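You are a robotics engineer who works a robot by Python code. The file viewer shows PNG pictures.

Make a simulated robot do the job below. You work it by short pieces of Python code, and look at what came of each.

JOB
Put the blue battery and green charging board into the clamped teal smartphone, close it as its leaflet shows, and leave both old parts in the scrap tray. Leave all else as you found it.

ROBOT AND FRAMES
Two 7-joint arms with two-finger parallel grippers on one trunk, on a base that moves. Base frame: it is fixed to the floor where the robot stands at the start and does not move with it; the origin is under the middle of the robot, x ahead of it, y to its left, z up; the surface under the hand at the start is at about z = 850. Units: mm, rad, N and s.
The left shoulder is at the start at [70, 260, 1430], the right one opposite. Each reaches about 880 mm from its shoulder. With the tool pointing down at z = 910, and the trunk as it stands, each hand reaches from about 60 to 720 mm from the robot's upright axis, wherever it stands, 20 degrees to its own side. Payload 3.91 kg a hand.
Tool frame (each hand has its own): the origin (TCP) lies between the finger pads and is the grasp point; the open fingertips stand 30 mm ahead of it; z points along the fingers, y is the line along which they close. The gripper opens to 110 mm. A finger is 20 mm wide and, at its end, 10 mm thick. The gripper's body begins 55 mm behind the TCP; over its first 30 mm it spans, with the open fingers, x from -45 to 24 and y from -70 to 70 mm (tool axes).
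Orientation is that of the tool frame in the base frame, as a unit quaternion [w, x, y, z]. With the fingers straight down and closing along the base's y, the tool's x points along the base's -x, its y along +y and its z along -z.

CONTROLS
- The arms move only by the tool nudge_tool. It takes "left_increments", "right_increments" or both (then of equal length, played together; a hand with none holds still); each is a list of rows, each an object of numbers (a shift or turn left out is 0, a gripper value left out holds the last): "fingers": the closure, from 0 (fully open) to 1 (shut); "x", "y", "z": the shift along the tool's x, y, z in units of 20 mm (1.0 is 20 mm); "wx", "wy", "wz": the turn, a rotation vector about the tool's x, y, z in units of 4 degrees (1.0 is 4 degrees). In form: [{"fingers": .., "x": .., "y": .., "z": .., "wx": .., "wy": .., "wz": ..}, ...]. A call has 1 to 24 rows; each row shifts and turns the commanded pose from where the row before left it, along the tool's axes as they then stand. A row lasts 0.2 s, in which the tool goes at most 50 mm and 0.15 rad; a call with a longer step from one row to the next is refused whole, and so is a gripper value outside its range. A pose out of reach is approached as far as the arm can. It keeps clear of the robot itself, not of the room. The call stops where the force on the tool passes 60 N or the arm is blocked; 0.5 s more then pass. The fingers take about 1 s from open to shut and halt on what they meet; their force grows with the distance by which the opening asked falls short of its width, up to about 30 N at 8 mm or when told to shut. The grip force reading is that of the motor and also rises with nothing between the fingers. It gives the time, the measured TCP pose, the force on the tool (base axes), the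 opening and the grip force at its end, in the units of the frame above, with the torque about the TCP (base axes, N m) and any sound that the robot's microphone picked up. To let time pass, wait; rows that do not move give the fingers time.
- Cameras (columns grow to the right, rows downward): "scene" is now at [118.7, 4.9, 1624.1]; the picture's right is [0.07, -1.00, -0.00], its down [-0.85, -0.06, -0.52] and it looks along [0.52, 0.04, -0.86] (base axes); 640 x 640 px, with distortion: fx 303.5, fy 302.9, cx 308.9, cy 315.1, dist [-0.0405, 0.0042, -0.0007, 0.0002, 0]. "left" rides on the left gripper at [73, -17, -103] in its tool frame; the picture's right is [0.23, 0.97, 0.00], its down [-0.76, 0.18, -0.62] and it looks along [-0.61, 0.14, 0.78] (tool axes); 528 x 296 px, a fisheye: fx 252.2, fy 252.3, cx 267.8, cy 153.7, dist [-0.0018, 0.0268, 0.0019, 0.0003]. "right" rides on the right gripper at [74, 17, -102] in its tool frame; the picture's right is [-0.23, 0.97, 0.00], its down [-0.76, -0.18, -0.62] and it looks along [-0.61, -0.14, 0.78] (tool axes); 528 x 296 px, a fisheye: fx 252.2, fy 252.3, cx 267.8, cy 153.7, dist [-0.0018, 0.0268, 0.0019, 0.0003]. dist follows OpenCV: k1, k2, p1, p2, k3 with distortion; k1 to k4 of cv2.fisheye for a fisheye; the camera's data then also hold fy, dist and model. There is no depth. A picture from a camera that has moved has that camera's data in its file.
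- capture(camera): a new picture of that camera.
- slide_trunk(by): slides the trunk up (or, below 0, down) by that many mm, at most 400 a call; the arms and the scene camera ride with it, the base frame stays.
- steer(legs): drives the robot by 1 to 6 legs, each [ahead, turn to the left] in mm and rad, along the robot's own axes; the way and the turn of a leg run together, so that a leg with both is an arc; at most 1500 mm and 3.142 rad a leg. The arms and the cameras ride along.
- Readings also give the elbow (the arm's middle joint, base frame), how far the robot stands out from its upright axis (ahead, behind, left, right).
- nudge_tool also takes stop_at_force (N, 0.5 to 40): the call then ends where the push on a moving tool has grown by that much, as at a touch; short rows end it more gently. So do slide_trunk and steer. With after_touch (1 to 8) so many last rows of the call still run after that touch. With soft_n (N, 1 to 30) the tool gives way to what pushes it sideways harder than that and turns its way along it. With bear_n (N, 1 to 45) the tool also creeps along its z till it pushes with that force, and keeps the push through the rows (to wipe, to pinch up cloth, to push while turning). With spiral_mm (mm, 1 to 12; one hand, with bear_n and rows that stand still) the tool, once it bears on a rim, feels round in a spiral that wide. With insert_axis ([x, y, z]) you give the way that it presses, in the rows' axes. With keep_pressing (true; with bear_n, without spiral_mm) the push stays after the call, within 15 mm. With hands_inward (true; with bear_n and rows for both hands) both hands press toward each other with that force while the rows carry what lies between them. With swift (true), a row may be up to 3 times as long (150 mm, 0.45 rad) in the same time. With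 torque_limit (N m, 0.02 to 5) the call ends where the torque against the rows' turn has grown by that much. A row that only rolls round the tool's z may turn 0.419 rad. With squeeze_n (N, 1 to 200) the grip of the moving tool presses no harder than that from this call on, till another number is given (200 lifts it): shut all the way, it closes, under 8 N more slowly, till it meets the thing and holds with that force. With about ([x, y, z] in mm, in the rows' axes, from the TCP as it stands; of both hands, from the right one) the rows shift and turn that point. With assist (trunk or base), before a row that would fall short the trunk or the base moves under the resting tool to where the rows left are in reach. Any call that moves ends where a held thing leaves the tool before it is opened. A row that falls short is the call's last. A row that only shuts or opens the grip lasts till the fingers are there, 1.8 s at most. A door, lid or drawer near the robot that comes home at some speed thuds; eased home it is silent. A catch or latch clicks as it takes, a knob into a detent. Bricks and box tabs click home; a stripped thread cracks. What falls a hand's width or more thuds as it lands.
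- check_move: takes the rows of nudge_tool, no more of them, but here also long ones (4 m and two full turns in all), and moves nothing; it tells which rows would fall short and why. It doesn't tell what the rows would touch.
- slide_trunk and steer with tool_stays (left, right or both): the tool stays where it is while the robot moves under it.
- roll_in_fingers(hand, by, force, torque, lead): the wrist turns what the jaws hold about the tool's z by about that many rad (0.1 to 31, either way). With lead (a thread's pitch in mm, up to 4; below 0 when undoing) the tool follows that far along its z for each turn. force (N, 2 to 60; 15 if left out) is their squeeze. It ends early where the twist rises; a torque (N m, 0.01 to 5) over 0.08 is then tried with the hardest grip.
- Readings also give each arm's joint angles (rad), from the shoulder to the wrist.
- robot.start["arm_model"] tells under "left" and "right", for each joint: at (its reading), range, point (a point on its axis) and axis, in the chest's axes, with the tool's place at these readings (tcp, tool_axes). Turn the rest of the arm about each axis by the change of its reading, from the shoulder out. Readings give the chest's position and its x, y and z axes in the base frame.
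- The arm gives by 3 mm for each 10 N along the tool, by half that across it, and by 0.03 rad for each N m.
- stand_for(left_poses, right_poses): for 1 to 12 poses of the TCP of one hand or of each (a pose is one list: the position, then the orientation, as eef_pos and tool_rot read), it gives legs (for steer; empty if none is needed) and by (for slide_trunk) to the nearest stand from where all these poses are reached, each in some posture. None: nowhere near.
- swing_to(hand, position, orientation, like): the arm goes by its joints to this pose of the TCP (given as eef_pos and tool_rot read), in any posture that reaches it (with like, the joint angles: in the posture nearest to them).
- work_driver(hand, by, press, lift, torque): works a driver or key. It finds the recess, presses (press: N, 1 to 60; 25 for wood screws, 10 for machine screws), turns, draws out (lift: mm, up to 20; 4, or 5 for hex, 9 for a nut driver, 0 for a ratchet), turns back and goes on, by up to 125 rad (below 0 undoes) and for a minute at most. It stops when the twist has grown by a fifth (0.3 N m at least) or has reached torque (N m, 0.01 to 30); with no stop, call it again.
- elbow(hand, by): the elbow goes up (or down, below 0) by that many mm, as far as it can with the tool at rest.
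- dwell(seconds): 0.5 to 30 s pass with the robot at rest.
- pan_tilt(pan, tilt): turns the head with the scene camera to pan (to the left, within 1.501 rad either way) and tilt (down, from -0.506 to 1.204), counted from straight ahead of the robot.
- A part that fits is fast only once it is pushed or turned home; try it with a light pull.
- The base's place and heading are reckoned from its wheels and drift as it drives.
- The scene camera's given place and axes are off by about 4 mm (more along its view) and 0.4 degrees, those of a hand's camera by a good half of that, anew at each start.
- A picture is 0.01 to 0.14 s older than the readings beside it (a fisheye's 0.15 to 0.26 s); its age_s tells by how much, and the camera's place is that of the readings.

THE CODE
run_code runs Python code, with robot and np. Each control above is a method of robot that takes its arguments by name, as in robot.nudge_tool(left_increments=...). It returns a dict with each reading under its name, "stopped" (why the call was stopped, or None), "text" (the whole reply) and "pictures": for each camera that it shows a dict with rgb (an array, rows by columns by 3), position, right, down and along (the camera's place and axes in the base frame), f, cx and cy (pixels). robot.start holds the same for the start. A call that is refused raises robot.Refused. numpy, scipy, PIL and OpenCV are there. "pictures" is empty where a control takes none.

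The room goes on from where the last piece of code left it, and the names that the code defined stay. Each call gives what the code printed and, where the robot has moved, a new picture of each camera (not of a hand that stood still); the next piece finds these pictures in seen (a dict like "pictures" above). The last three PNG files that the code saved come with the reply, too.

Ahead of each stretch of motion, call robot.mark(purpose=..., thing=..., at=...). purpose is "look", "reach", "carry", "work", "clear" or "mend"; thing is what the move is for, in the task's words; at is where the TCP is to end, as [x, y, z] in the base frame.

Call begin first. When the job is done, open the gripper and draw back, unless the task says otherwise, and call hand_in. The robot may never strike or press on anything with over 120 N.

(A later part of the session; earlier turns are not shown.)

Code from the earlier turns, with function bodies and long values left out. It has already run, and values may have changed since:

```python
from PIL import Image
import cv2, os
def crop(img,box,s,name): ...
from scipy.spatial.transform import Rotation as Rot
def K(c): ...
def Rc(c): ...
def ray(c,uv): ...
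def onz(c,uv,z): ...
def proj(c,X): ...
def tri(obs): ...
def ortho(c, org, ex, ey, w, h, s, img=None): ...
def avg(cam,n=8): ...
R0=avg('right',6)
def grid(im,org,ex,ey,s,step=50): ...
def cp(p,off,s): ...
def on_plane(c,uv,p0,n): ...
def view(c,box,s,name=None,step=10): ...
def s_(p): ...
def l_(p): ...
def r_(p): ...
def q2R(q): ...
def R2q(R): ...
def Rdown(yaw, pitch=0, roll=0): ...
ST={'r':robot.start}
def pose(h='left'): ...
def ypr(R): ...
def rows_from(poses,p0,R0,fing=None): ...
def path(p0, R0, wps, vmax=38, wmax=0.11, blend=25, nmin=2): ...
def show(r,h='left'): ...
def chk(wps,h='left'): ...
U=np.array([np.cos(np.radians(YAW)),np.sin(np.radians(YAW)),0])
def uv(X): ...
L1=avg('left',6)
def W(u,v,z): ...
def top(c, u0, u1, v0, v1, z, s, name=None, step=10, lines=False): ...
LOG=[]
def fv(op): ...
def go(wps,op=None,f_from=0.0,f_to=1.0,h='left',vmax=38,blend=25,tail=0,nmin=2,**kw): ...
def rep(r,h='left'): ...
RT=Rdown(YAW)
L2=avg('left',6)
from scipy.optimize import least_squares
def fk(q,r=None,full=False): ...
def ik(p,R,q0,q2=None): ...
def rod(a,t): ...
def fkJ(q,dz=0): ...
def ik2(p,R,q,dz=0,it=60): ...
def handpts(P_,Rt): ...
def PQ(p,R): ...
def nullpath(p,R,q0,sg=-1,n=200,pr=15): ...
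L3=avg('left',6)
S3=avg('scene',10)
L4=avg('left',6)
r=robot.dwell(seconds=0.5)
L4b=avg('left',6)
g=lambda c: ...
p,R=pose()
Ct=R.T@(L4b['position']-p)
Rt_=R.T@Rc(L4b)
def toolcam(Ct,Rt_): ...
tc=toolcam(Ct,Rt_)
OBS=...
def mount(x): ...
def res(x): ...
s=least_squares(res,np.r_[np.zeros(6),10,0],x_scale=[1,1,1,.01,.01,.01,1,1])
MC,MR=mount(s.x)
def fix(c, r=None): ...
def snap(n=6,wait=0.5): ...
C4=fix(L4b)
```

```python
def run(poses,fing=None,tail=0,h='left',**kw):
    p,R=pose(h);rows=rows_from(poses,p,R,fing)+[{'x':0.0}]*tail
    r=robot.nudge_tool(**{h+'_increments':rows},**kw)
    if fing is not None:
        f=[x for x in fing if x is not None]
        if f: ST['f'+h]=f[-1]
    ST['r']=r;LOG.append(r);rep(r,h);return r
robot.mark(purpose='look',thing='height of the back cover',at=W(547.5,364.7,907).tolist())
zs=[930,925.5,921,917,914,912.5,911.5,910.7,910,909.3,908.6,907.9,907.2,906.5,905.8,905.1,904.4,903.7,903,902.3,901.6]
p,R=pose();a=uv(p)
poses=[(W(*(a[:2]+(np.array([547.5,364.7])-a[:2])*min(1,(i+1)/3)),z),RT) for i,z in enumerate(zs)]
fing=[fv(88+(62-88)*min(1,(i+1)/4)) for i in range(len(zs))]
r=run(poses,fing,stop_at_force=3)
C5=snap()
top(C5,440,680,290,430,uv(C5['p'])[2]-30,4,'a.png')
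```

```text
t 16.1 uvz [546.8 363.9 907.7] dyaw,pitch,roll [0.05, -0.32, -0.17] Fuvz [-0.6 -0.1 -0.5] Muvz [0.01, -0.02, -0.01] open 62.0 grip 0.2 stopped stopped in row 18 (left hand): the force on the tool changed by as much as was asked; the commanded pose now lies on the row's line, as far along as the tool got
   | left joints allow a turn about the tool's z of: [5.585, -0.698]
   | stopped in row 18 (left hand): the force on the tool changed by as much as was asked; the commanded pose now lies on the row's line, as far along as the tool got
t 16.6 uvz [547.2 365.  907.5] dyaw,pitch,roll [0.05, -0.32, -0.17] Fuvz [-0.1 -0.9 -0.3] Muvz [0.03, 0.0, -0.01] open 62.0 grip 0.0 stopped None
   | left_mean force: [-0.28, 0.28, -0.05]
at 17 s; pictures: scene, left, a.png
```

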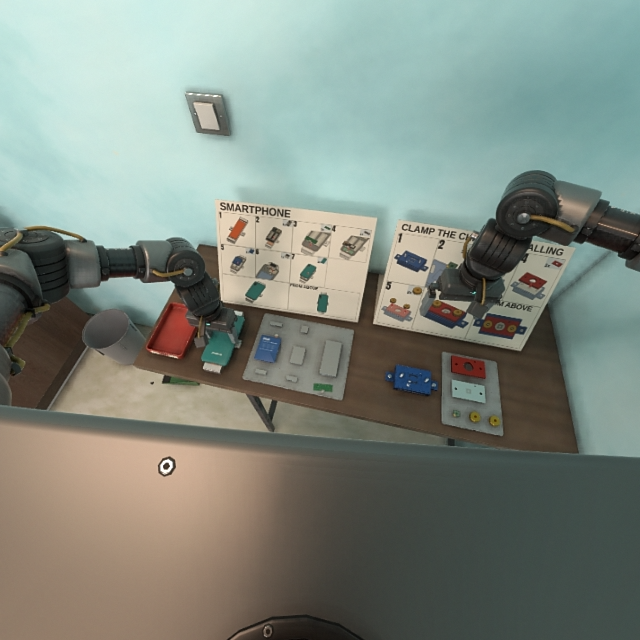

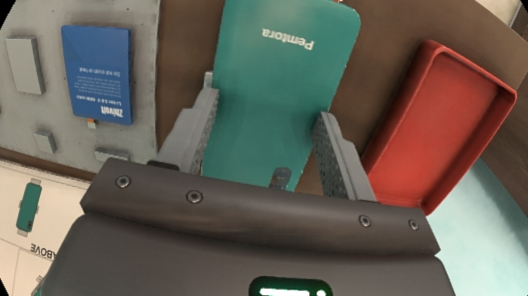

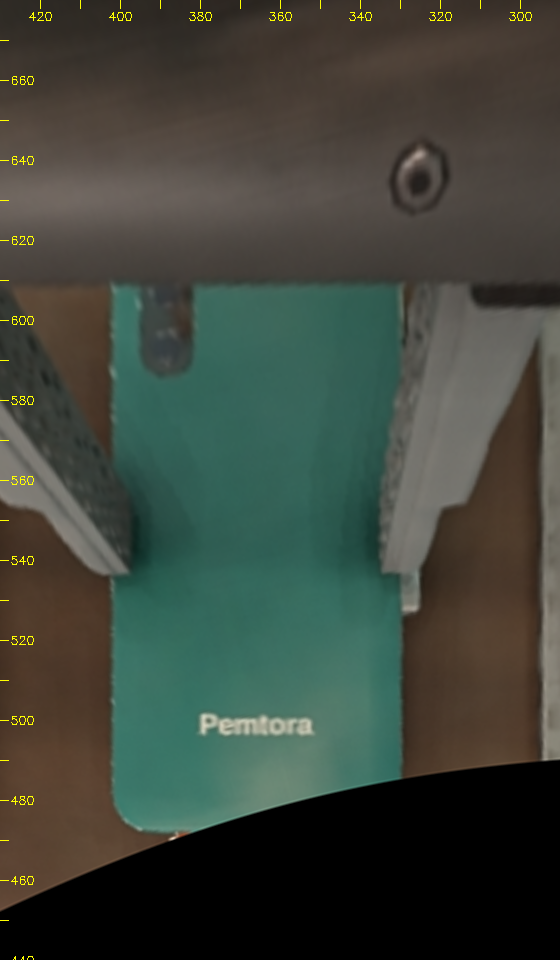

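```python
TC=toolcam(MC,MR)
def tview(c,dz,x0=-70,x1=70,y0=-60,y1=60,s=6,name=None,step=10,lines=False):
    # plane dz below the fingertips, tool axes; up = forward (-x), left = +y; labels: forward, left of the TCP
    t=dict(TC);t['rgb']=c['rgb']
    o=ortho(t,[-x1,y1,30+dz],[0,-1,0],[1,0,0],y1-y0,x1-x0,s).copy()
    for v in range(int(np.ceil(y0/step))*step,int(y1)+1,step):
        x=int(round((y1-v)*s)); cv2.line(o,(x,0),(x,o.shape[0] if lines else 8),(255,255,0),1); cv2.putText(o,str(v),(x-10,20),0,0.4,(255,255,0),1)
    for u in range(int(np.ceil(x0/step))*step,int(x1)+1,step):
        y=int(round((x1-u)*s)); cv2.line(o,(0,y),(o.shape[1] if lines else 8,y),(255,255,0),1); cv2.putText(o,str(u),(10,y+4),0,0.4,(255,255,0),1)
    if name: Image.fromarray(o).save(name)
    return o
def rel(steps,h='left',**kw):
    # steps: dicts with du,dv,dz (mm; forward, left, up in the tool's own axes), dyaw,dpitch,droll (deg), op (mm)
    rows=[]
    for s_ in steps:
        row=dict(x=-s_.get('du',0)/20,y=s_.get('dv',0)/20,z=-s_.get('dz',0)/20,wz=-s_.get('dyaw',0)/4,wy=-s_.get('dpitch',0)/4,wx=-s_.get('droll',0)/4)
        if 'op' in s_: row['fingers']=fv(s_['op']);ST['f'+h]=row['fingers']
        rows.append({k:float(v) for k,v in row.items()})
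    r=robot.nudge_tool(**{h+'_increments':rows},**kw);ST['r']=r;LOG.append(r);rep(r,h);return r
print(uv(C5['p']),ypr(C5['R']))
robot.mark(purpose='reach',thing='back cover',at=W(547.5,364.8,904.3).tolist())
r=rel([dict(dz=2),dict(op=72,dpitch=0.2,droll=0.1),dict(op=82),dict(),dict(dz=-2),dict(dz=-2),dict(dz=-1.2),dict(),dict()],stop_at_force=5)
C6=snap(wait=0)
tview(C6,-3,-80,60,-60,60,7,'a.png')
view(C6,(170,50,370,170),7,'b.png')
```

```text
[546.3 366.2 908.8] [-19.3  -0.3  -0.2]
t 19.3 uvz [548.2 365.3 904.1] dyaw,pitch,roll [0.16, 0.25, -0.07] Fuvz [-0.   0.3  1. ] Muvz [-0.01, 0.03, 0.0] open 82.2 grip 0.1 stopped None
   | left_mean force: [-0.08, -0.02, -0.08]
   | left joints allow a turn about the tool's z of: [5.585, -0.873]
at 19 s; pictures: scene, left, a.png, b.png
```

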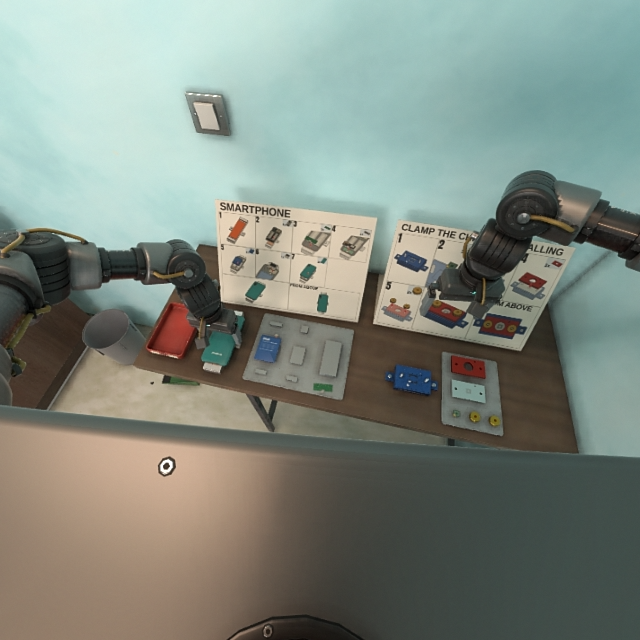

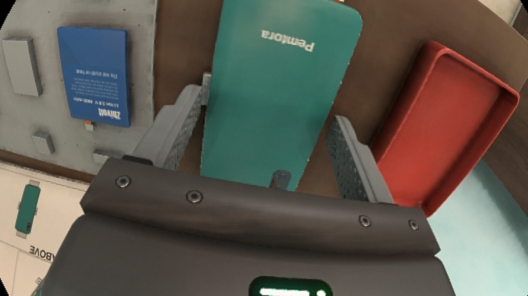

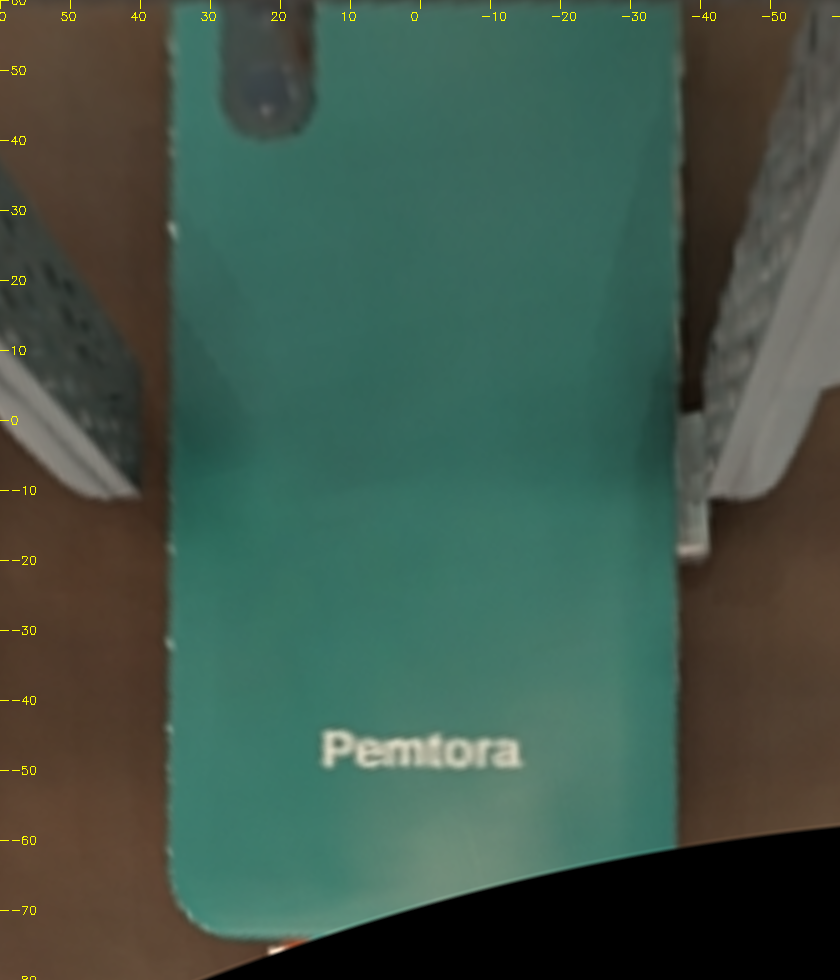

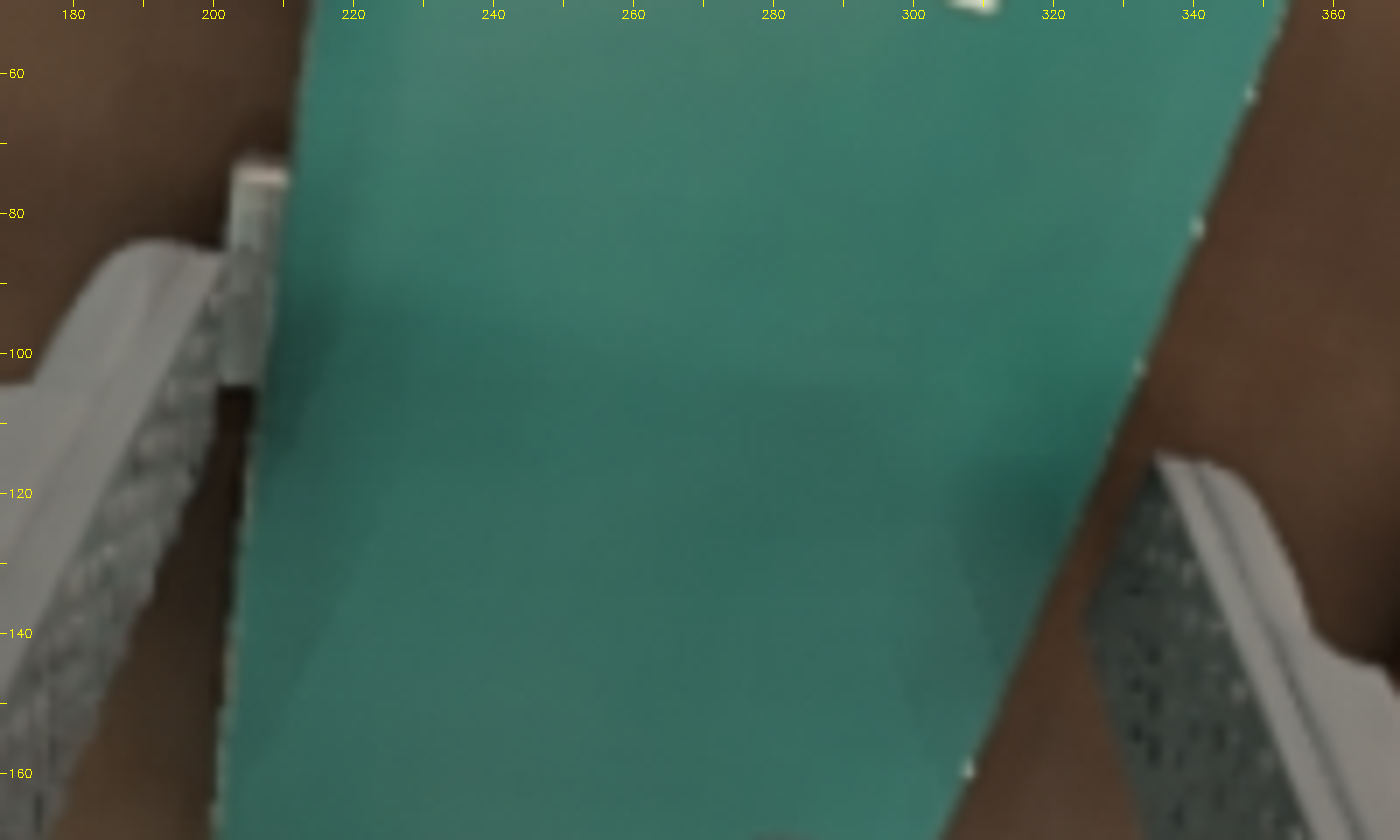

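```python
for i in range(3):
    rr=robot.capture(camera='left');c=fix(rr['pictures']['left']);print(rr.get('time'),rr.get('left_eef_pos'),uv(c['p']),np.round(ypr(c['R']),2).tolist(),c['age_s'])
print(rr['text']);print(ST['r']['left_eef_pos'],uv(C6['p']))
def edges_y(c,dz,xs,y_guess,half=3,s=10):
    # sub-pixel places of edges that run forward, in tool axes
    t=dict(TC);t['rgb']=c['rgb'].astype(np.float32)
    o=ortho(t,[-xs[1],y_guess+half,30+dz],[0,-1,0],[1,0,0],2*half,xs[1]-xs[0],s).mean(0)
    gq=np.linalg.norm(np.gradient(cv2.GaussianBlur(o[None],(0,0),2)[0],axis=0),axis=1);i=gq[3:-3].argmax()+3
    w=gq[max(i-6,0):i+7]**3;k=np.arange(max(i-6,0),max(i-6,0)+len(w))
    return y_guess+half-(w@k)/w.sum()/s
def edges_x(c,dz,ys,x_guess,half=3,s=10):
    t=dict(TC);t['rgb']=c['rgb'].astype(np.float32)
    o=ortho(t,[-(x_guess+half),ys[1],30+dz],[0,-1,0],[1,0,0],ys[1]-ys[0],2*half,s).mean(1)
    gq=np.linalg.norm(np.gradient(cv2.GaussianBlur(o[None],(0,0),2)[0],axis=0),axis=1);i=gq[3:-3].argmax()+3
    w=gq[max(i-6,0):i+7]**3;k=np.arange(max(i-6,0),max(i-6,0)+len(w))
    return x_guess+half-(w@k)/w.sum()/s
for c,dz in ((C5,0),(C6,-3.2)):
    print([np.round([edges_y(c,dz,xs,36),edges_y(c,dz,xs,-37)],2).tolist() for xs in [(-58,-45),(-40,-25),(30,45)]],edges_x(c,dz,(20,26),-74,2))
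```

```text
None None [547.2 366.4 903.3] [-19.33, 0.23, -0.07] 0.196
None None [547.2 366.4 903.3] [-19.33, 0.23, -0.07] 0.196
None None [547.2 366.4 903.3] [-19.33, 0.23, -0.07] 0.196
taken
[638.7, 161.3, 904.1] [547.2 366.4 903.3]
[[36.13, -36.33], [36.04, -36.29], [36.17, -34.99]] -74.05684838437912
[[35.98, -36.6], [35.95, -36.85], [35.6, -37.35]] -73.97150289206738
at 19 s; pictures: none, as the robot has not moved
```

```python
robot.mark(purpose='work',thing='back cover: pull it off',at=W(547.5,364.8,916).tolist())
r=rel([dict(dv=-0.3,op=74),dict(op=0),dict()])
C7=snap(wait=0,n=4)
r=rel([dict(dz=1)]*4+[dict(dz=1.5)]*4+[dict(dz=2),dict(),dict()],stop_at_force=25)
C8=snap(wait=0,n=4)
Image.fromarray(np.hstack([tview(c,-3,-80,60,-60,60,6) for c in (C7,C8)])).save('a.png')
```

```text
t 20.4 uvz [547.4 364.6 903.4] dyaw,pitch,roll [0.16, 0.25, -0.07] Fuvz [-1.4  0.   1.2] Muvz [-0.0, -0.02, -0.04] open 74.6 grip 29.0 stopped None
   | left_mean force: [-0.53, 0.08, 0.5]
   | left joints allow a turn about the tool's z of: [5.585, -0.873]
t 23.4 uvz [549.4 365.8 916.8] dyaw,pitch,roll [0.16, 0.25, -0.07] Fuvz [-0.2 -0.1  0. ] Muvz [-0.02, 0.0, 0.05] open 0.0 grip 21.4 stopped stopped in row 11 (left hand): the held thing left the tool; the commanded pose is now the measured one
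   | left_mean force: [0.29, 0.21, 0.09]
   | left joints allow a turn about the tool's z of: [5.585, -0.698]
   | heard: pop, pop
   | stopped in row 11 (left hand): the held thing left the tool; the commanded pose is now the measured one
at 23 s; pictures: scene, left, a.png
```

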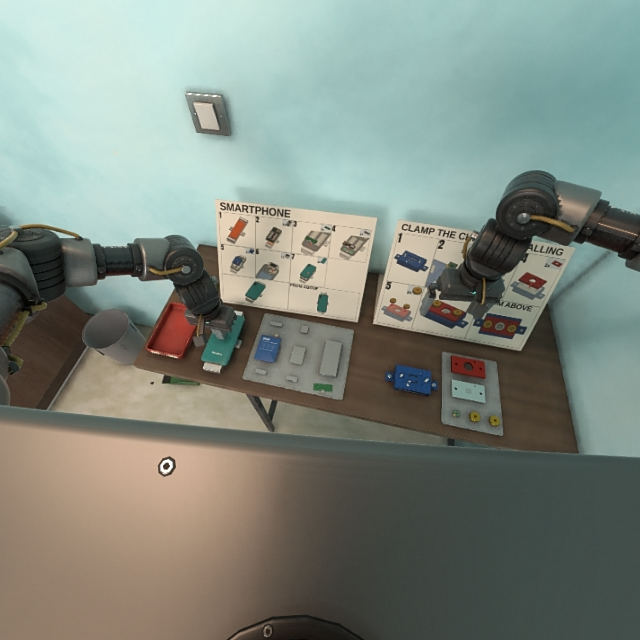

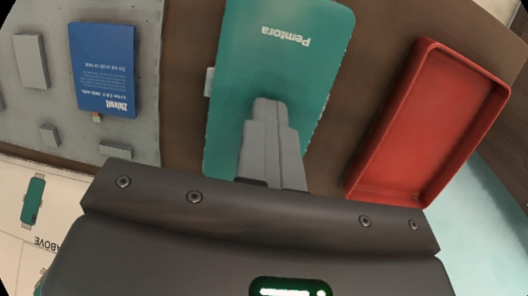

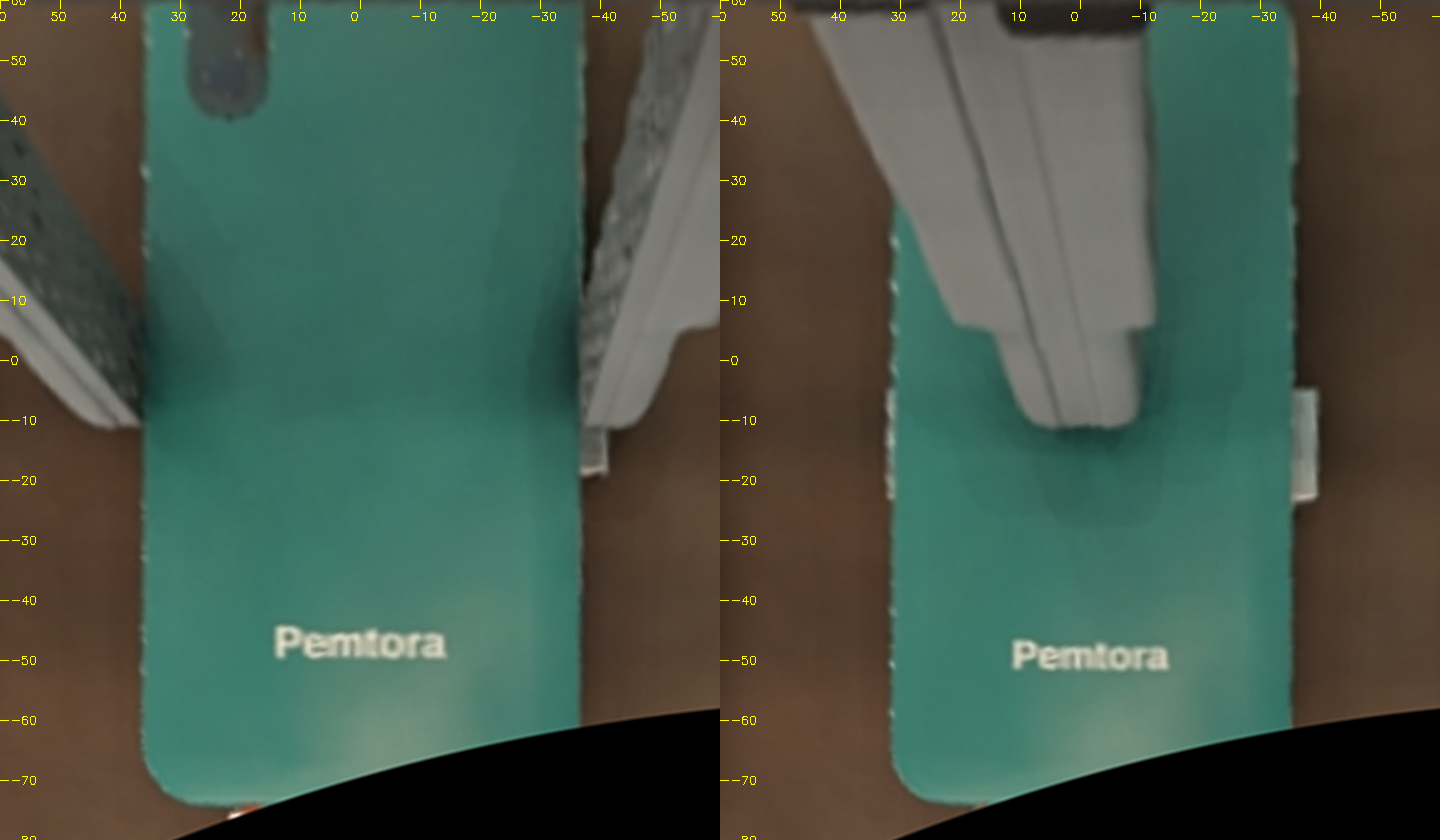

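```python
C9=snap()
S4=avg('scene',10)
def atcam(c,p,R=RT):
    c=dict(c);c['position']=p+R@MC;c['right'],c['down'],c['along']=(R@MR).T;c['p']=p;c['R']=R;return c
print(uv(C9['p']),uv(C8['p']))
Image.fromarray(np.hstack([top(c,455,640,300,420,877.3,4.5) for c in (C4,C6,C9)])).save('a.png')
Image.fromarray(np.hstack([view(c,(195,300,255,380),11) for c in (S3,S4)])).save('b.png')
view(C9,(180,0,380,190),7,'c.png')
```

```text
t 23.9 uvz [549.4 365.7 916.6] dyaw,pitch,roll [0.16, 0.25, -0.07] Fuvz [-0.4  0.1 -0.6] Muvz [-0.0, 0.01, 0.01] open 0.0 grip 21.4 stopped None
   | left_mean force: [-0.13, -0.44, -0.04]
[546.9 365.6 915.3] [547.  365.6 915.5]
at 24 s; pictures: scene, a.png, b.png, c.png
```

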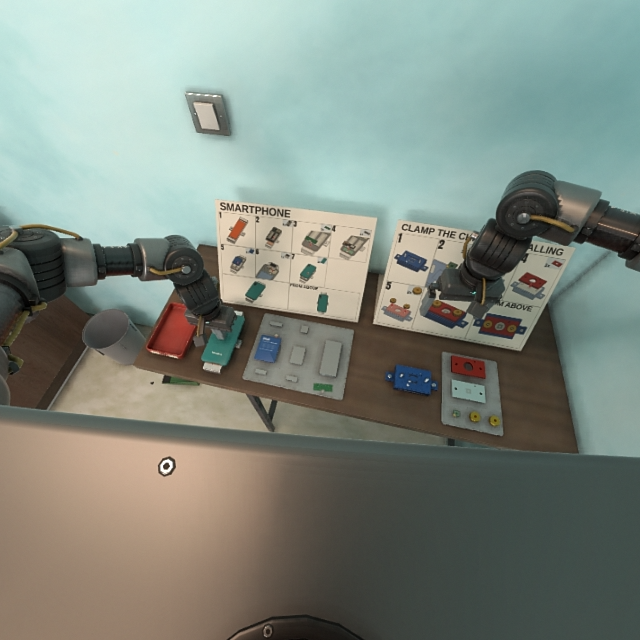

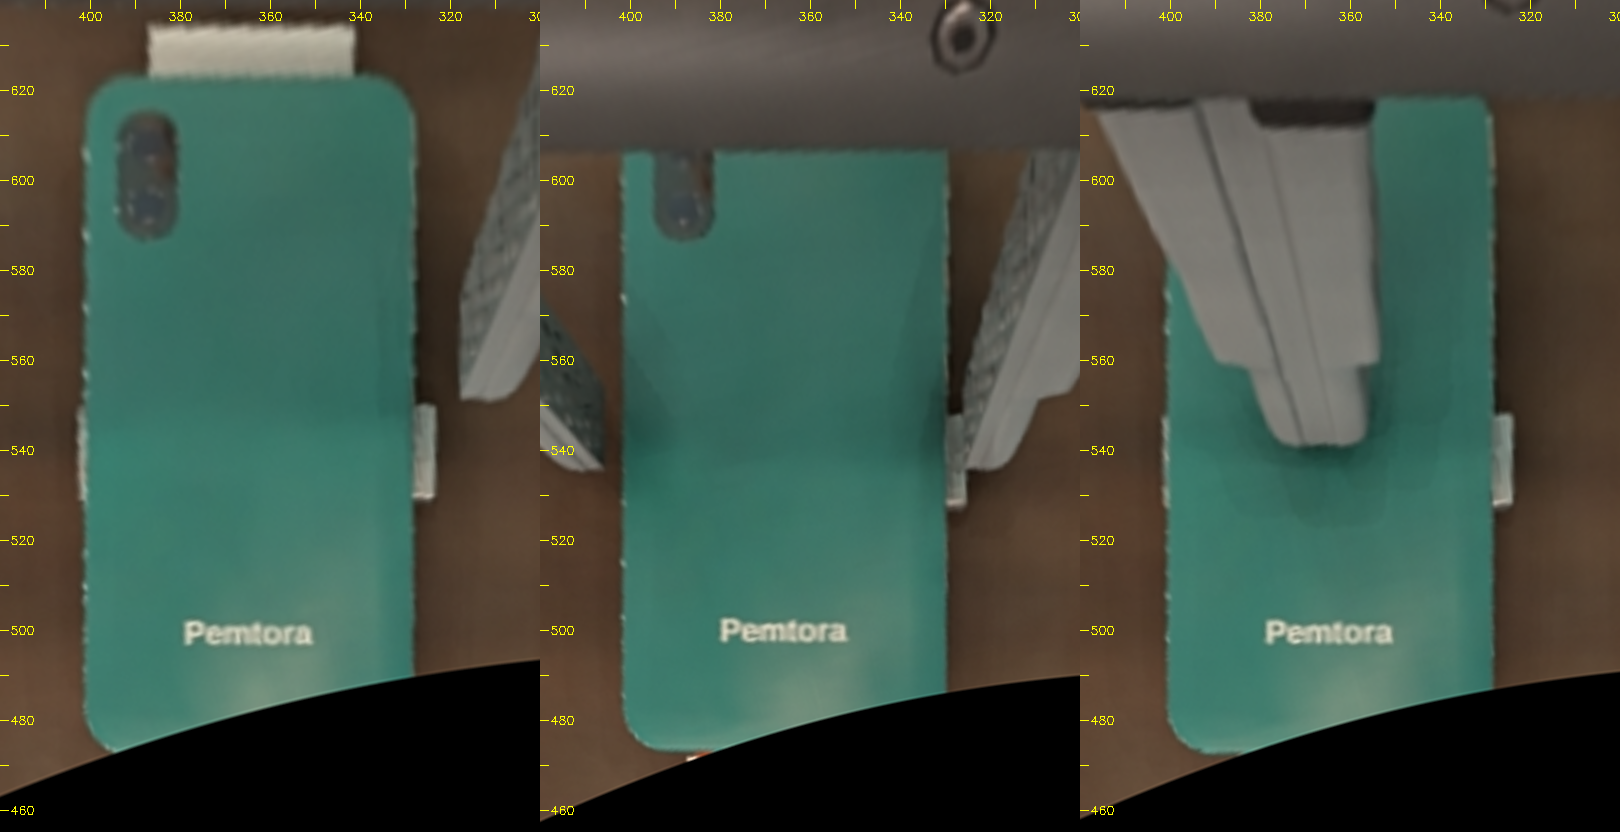

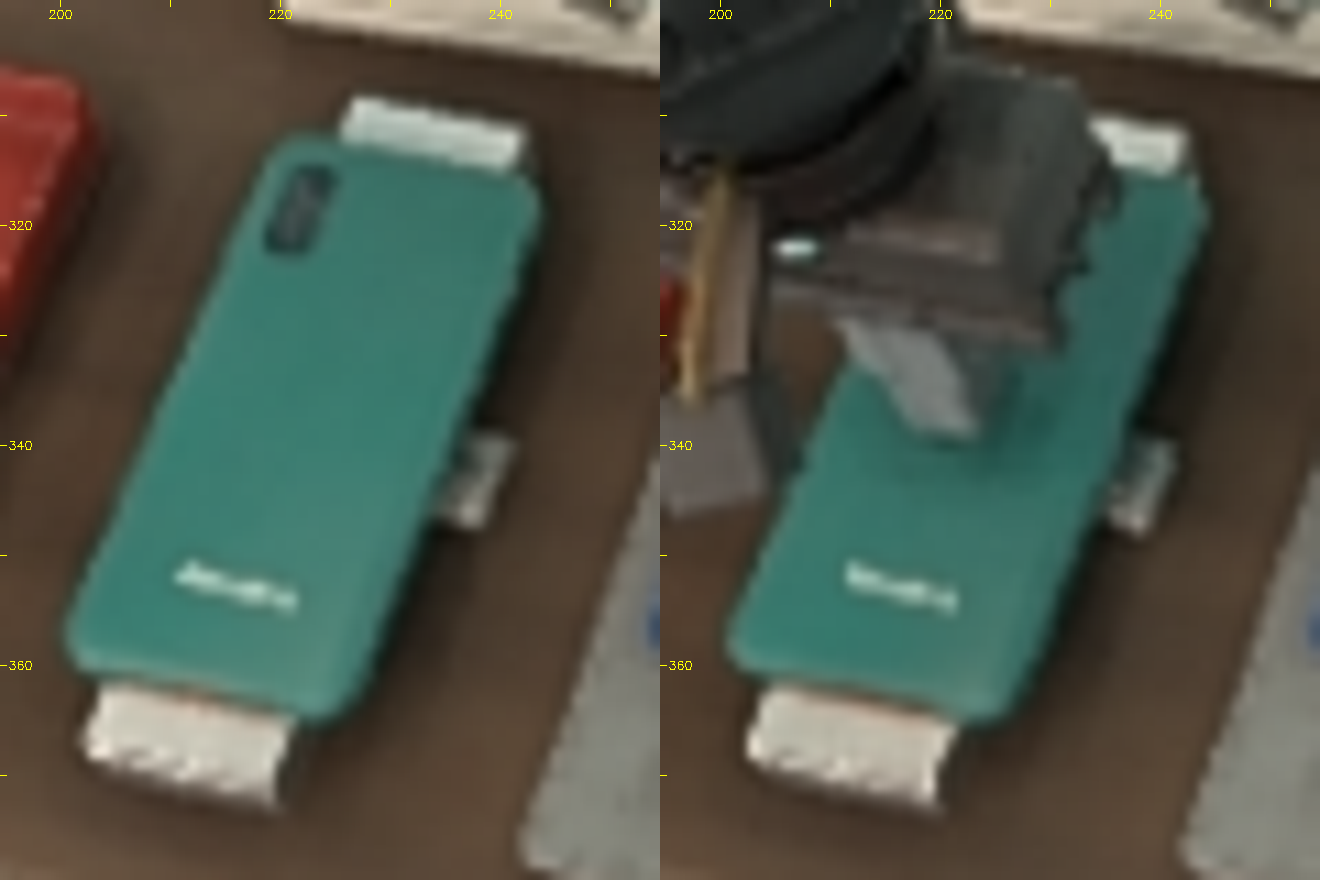

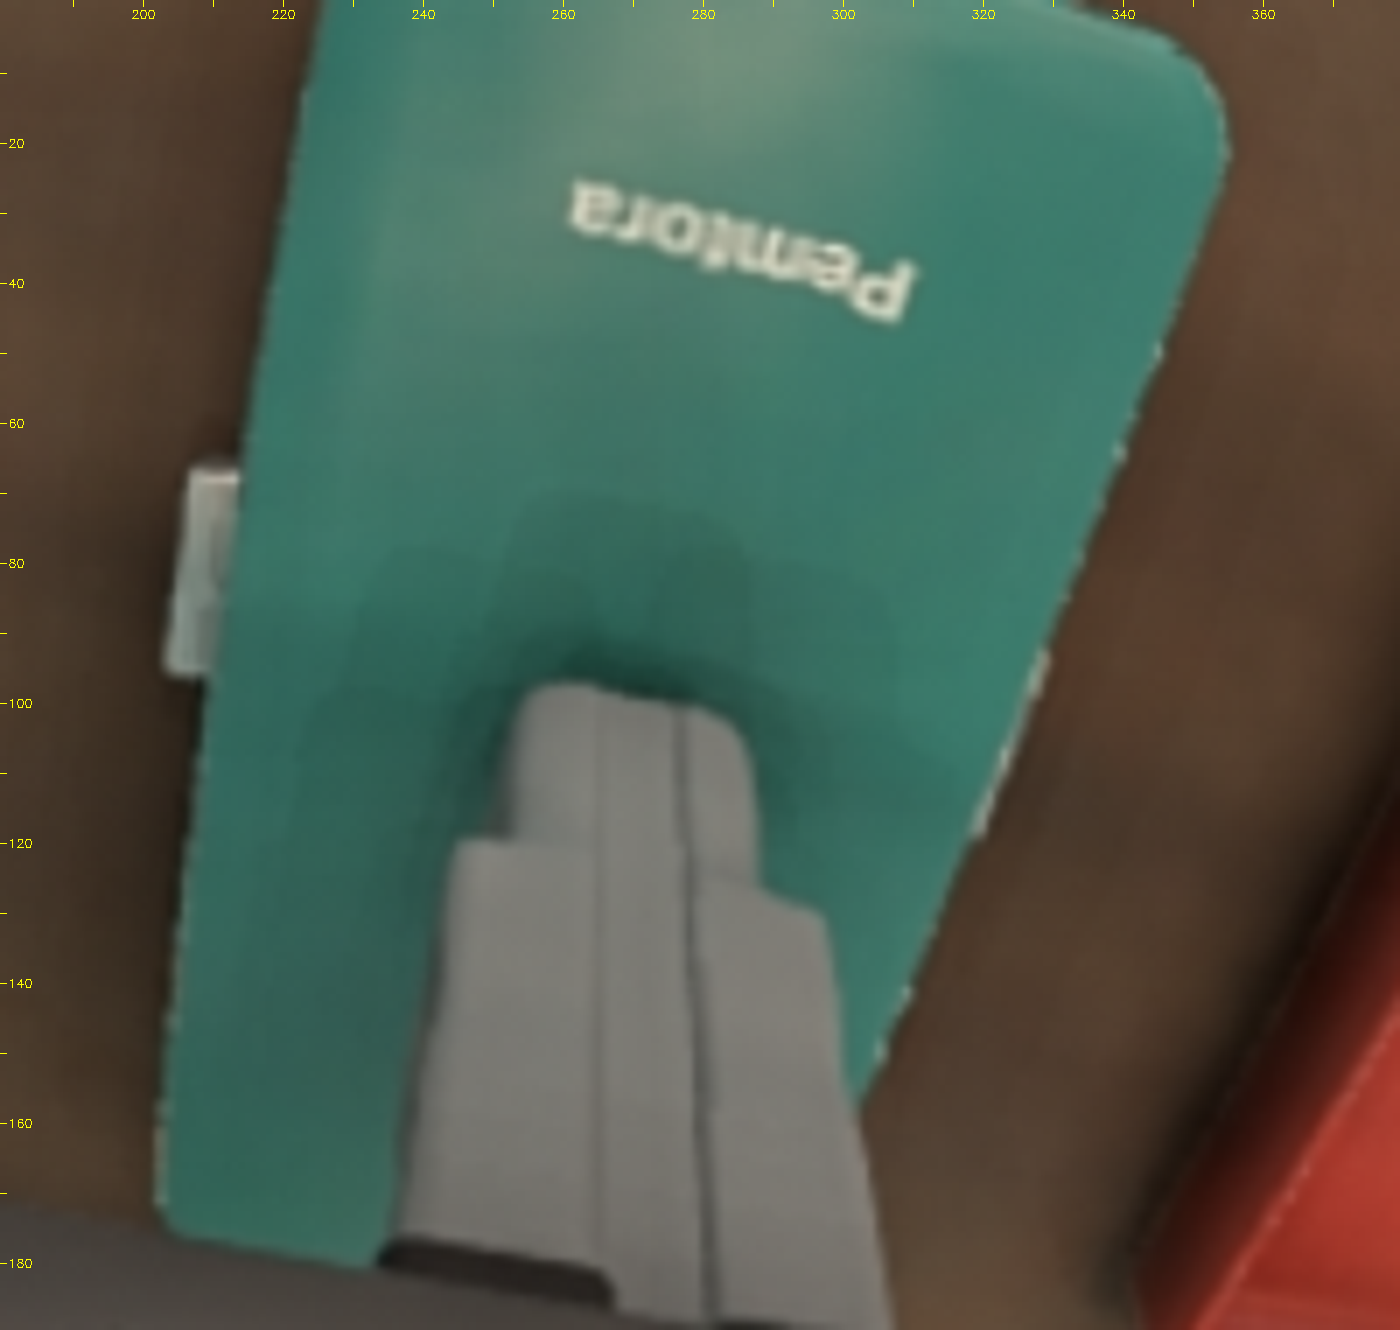

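```python
for c in (R0,):
    o=ortho(c,W(640,325,895),-U,[0,0,-1],150,55,8)
    prof=o[:,int(25*8):int(75*8)].astype(float).mean(1)
    for i in range(0,440,8): print(895-i/8,prof[i].round(0),end=' | ')
    Image.fromarray(o).save('a.png')
print()
Image.fromarray(np.hstack([view(L2,(175,108,265,185),9),view(L1,(200,75,290,152),9)])[::-1,::-1]).save('b.png')
Image.fromarray(view(L3,(120,0,200,65),14)[::-1,::-1]).save('c.png')
```

```text
895.0 [ 78. 147. 133.] | 894.0 [ 78. 147. 133.] | 893.0 [ 78. 147. 133.] | 892.0 [ 77. 147. 133.] | 891.0 [ 77. 146. 132.] | 890.0 [ 77. 146. 132.] | 889.0 [ 77. 146. 132.] | 888.0 [ 76. 146. 132.] | 887.0 [ 76. 146. 131.] | 886.0 [ 76. 145. 131.] | 885.0 [ 75. 145. 131.] | 884.0 [ 75. 145. 130.] | 883.0 [ 75. 145. 130.] | 882.0 [ 74. 145. 130.] | 881.0 [ 74. 144. 130.] | 880.0 [ 74. 144. 130.] | 879.0 [ 73. 144. 129.] | 878.0 [ 73. 143. 128.] | 877.0 [ 73. 143. 128.] | 876.0 [ 72. 142. 128.] | 875.0 [ 73. 142. 127.] | 874.0 [ 73. 141. 127.] | 873.0 [ 74. 140. 126.] | 872.0 [ 73. 137. 123.] | 871.0 [ 69. 130. 118.] | 870.0 [ 63. 121. 109.] | 869.0 [ 55. 109.  98.] | 868.0 [48. 97. 87.] | 867.0 [43. 87. 78.] | 866.0 [41. 79. 71.] | 865.0 [41. 72. 64.] | 864.0 [41. 66. 59.] | 863.0 [41. 60. 53.] | 862.0 [41. 54. 48.] | 861.0 [41. 50. 44.] | 860.0 [41. 46. 40.] | 859.0 [39. 42. 36.] | 858.0 [38. 39. 33.] | 857.0 [35. 36. 30.] | 856.0 [33. 33. 28.] | 855.0 [31. 31. 25.] | 854.0 [29. 28. 23.] | 853.0 [27. 26. 21.] | 852.0 [26. 25. 20.] | 851.0 [27. 26. 20.] | 850.0 [29. 27. 21.] | 849.0 [32. 30. 24.] | 848.0 [36. 34. 27.] | 847.0 [40. 37. 30.] | 846.0 [45. 41. 33.] | 845.0 [49. 44. 35.] | 844.0 [53. 47. 38.] | 843.0 [56. 50. 40.] | 842.0 [60. 52. 42.] | 841.0 [63. 55. 43.] |
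at 24 s; pictures: a.png, b.png, c.png
```

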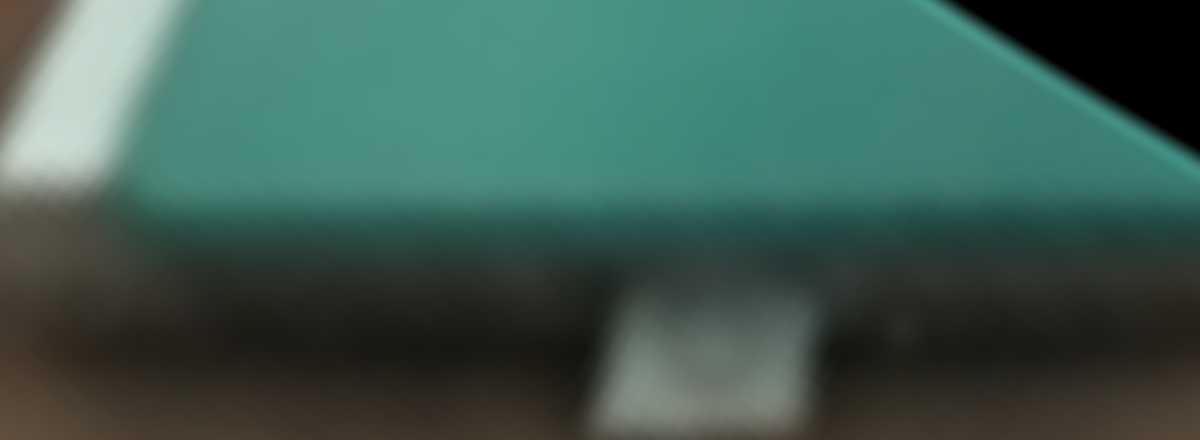

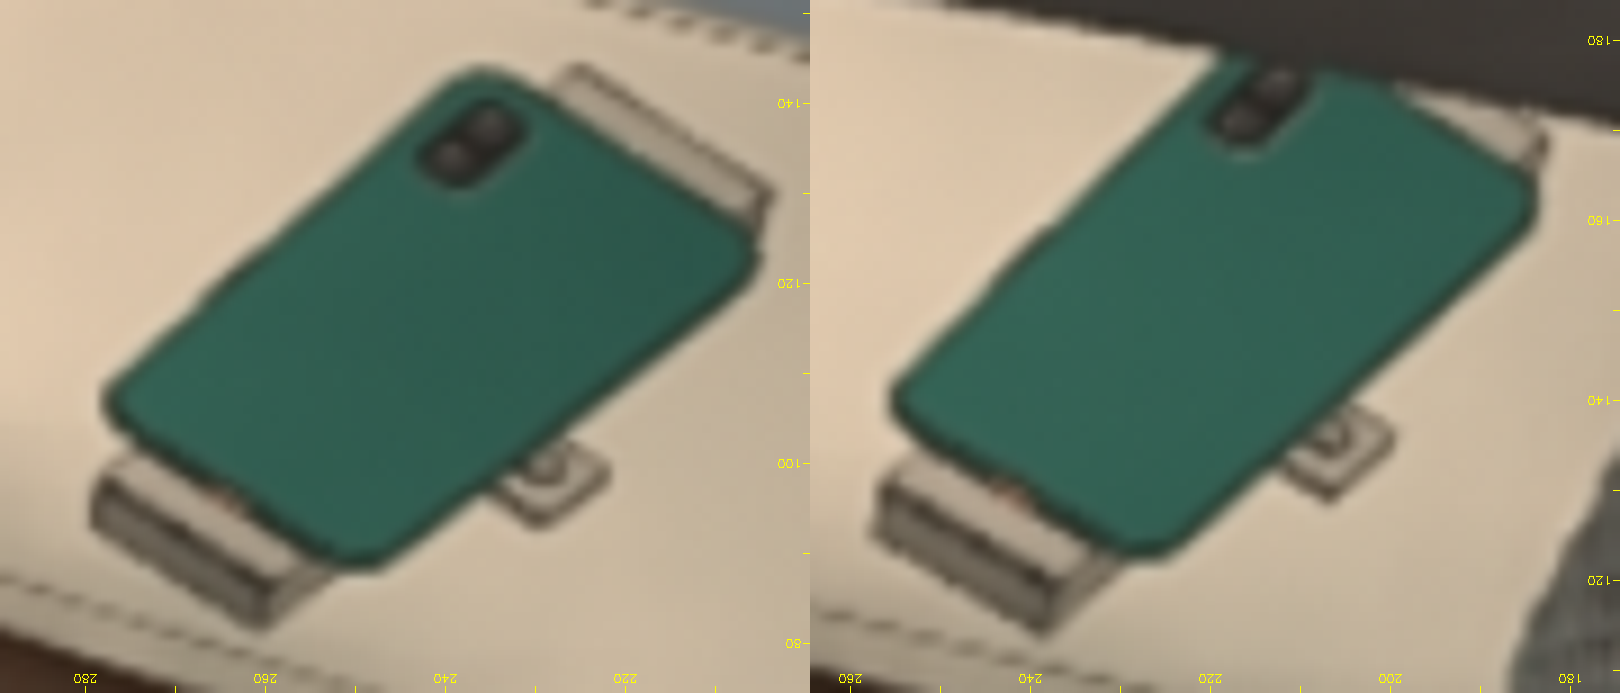

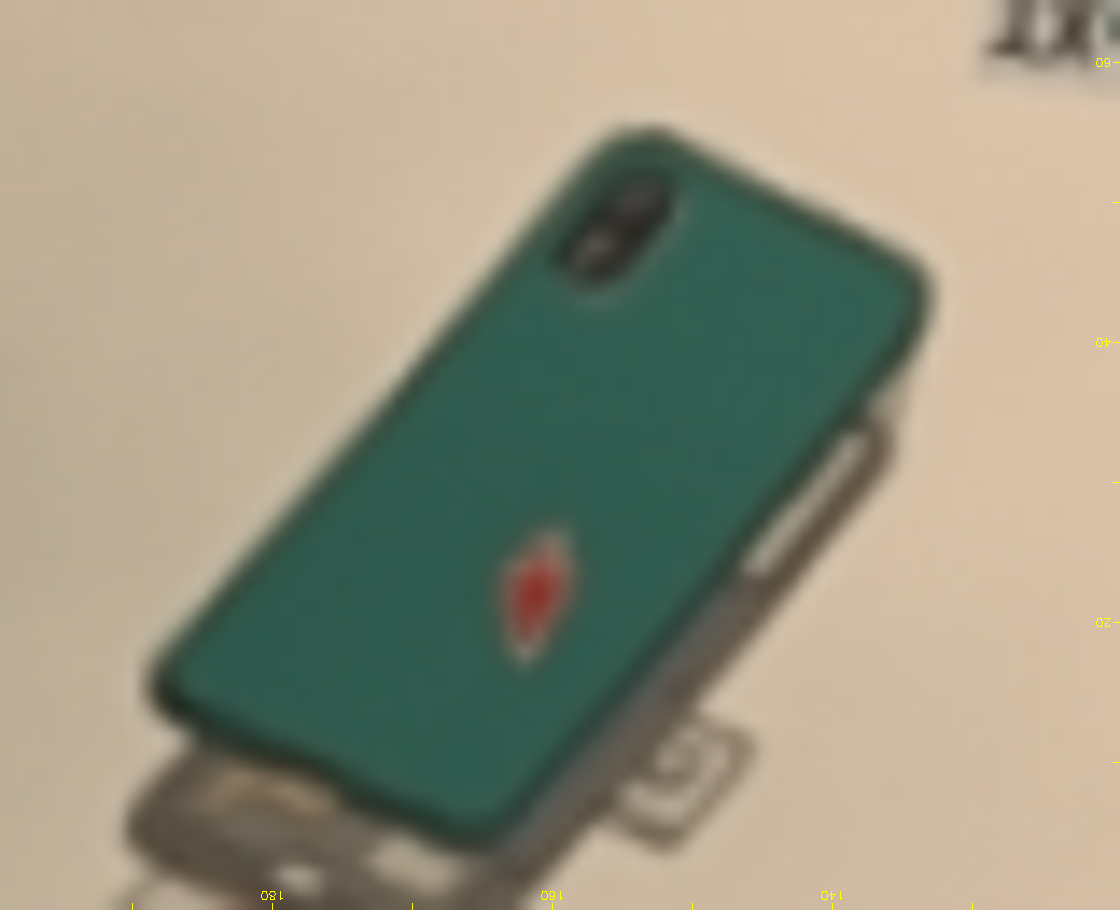

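```python
e=[[edges_y(C9,8.6,xs,35),edges_y(C9,8.6,xs,-37)] for xs in [(-58,-45),(-40,-25)]];print(np.round(e,2).tolist(),edges_x(C9,8.6,(20,26),-74,2))
dv=float(np.mean(e))
robot.mark(purpose='mend',thing='back cover: grip it deeper',at=W(547.5,364.8,900.8).tolist())
r=rel([dict(op=40,dv=dv),dict(op=84),dict(),dict(dz=-2),dict(dz=-4),dict(dz=-4),dict(dz=-3),dict(dz=-2.2),dict(),dict()],stop_at_force=5)
C10=snap(wait=0)
print(uv(C10['p']))
print([np.round([edges_y(C10,-6.5,xs,36),edges_y(C10,-6.5,xs,-37)],2).tolist() for xs in [(-58,-45),(-40,-25),(30,45)]],edges_x(C10,-6.5,(20,26),-74,2))
tview(C10,-6.5,-80,60,-60,60,7,'a.png')
```

```text
[[35.83, -37.21], [35.8, -37.18]] -74.14994346209492
t 26.8 uvz [547.1 363.6 902.8] dyaw,pitch,roll [0.16, 0.25, -0.07] Fuvz [ 0.4 -0.5  0. ] Muvz [0.02, -0.03, -0.01] open 83.9 grip 0.1 stopped None
   | left_mean force: [-0.12, -0.34, -0.32]
   | left joints allow a turn about the tool's z of: [5.585, -0.873]
[546.6 365.6 902.8]
[[35.52, -36.12], [35.49, -36.36], [35.1, -36.8]] -74.2667982110956
at 27 s; pictures: scene, left, a.png
```

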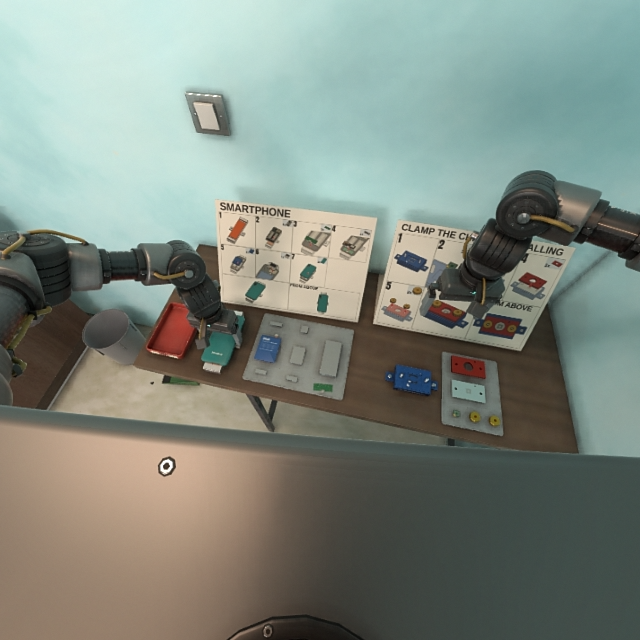

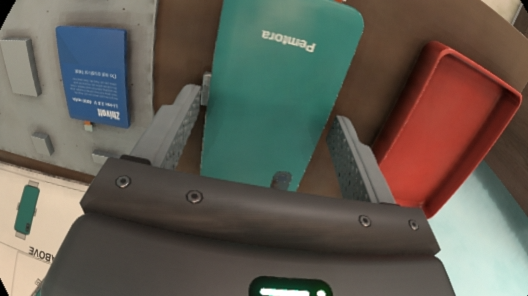

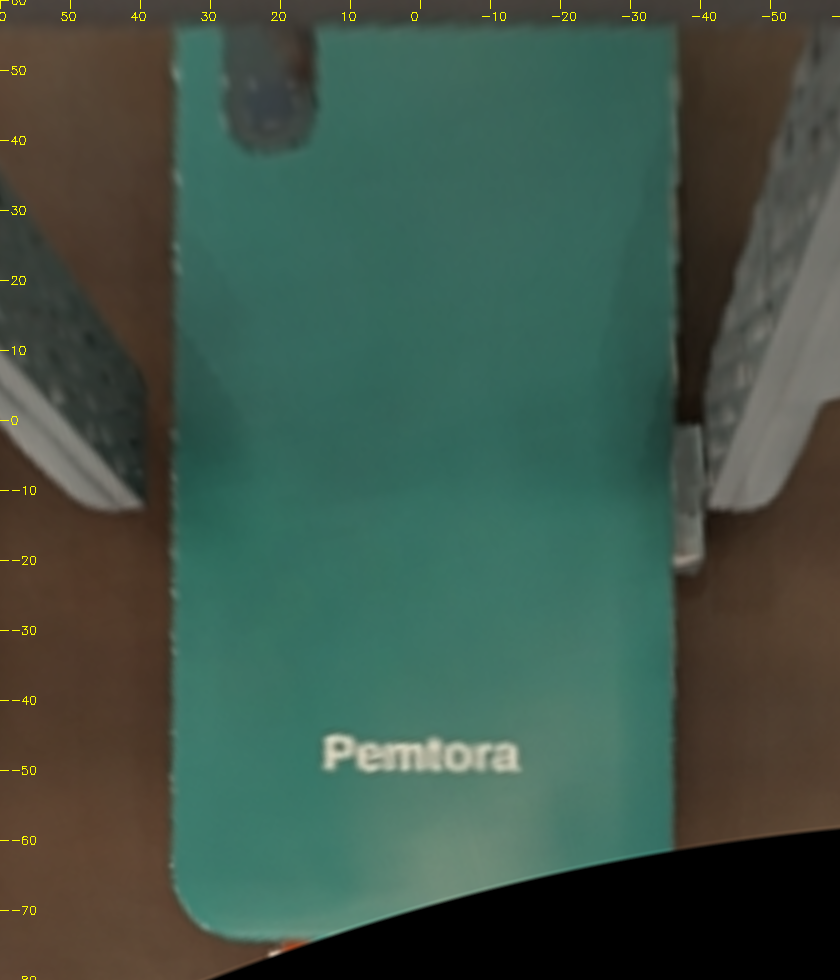

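```python
r=rel([dict(dz=-2,dv=-0.4,op=79),dict(),dict(op=0),dict()])
C11=snap(wait=0,n=4);print(uv(C11['p']))
robot.mark(purpose='work',thing='back cover: pull it off',at=W(547.5,364.8,909).tolist())
r=rel([dict(dz=1)]*5+[dict(dz=1.5)]*2+[dict(),dict(),dict()],stop_at_force=25)
C12=snap(wait=0,n=4);print(uv(C12['p']))
for c in (C11,C12): print([np.round([edges_y(c,-7,xs,36),edges_y(c,-7,xs,-37)],2).tolist() for xs in [(-58,-45),(-40,-25),(30,45)]],edges_x(c,-7,(20,26),-74,2))
Image.fromarray(np.hstack([tview(c,-7,-80,60,-60,60,6) for c in (C11,C12)])).save('a.png')
```

```text
t 28.1 uvz [546.9 363.5 900.4] dyaw,pitch,roll [0.27, 0.23, 0.04] Fuvz [-0.3  0.4  0.7] Muvz [0.0, -0.01, -0.01] open 74.7 grip 30.1 stopped None
   | left_mean force: [0.16, 0.5, 0.27]
   | left joints allow a turn about the tool's z of: [5.585, -0.873]
[546.3 364.1 899.6]
t 30.3 uvz [548.4 364.7 908.1] dyaw,pitch,roll [0.27, 0.11, 0.02] Fuvz [ 0.4 -0.2  0.1] Muvz [-0.02, 0.0, 0.01] open 74.7 grip 29.9 stopped None
   | left_mean force: [-0.24, -0.12, -0.43]
   | left joints allow a turn about the tool's z of: [5.585, -0.873]
[547.5 365.4 906.7]
[[36.18, -36.46], [36.0, -36.67], [35.7, -37.25]] -75.29052394648754
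[[36.17, -36.48], [35.99, -36.73], [35.71, -37.25]] -73.3713055283384
at 30 s; pictures: scene, left, a.png
```

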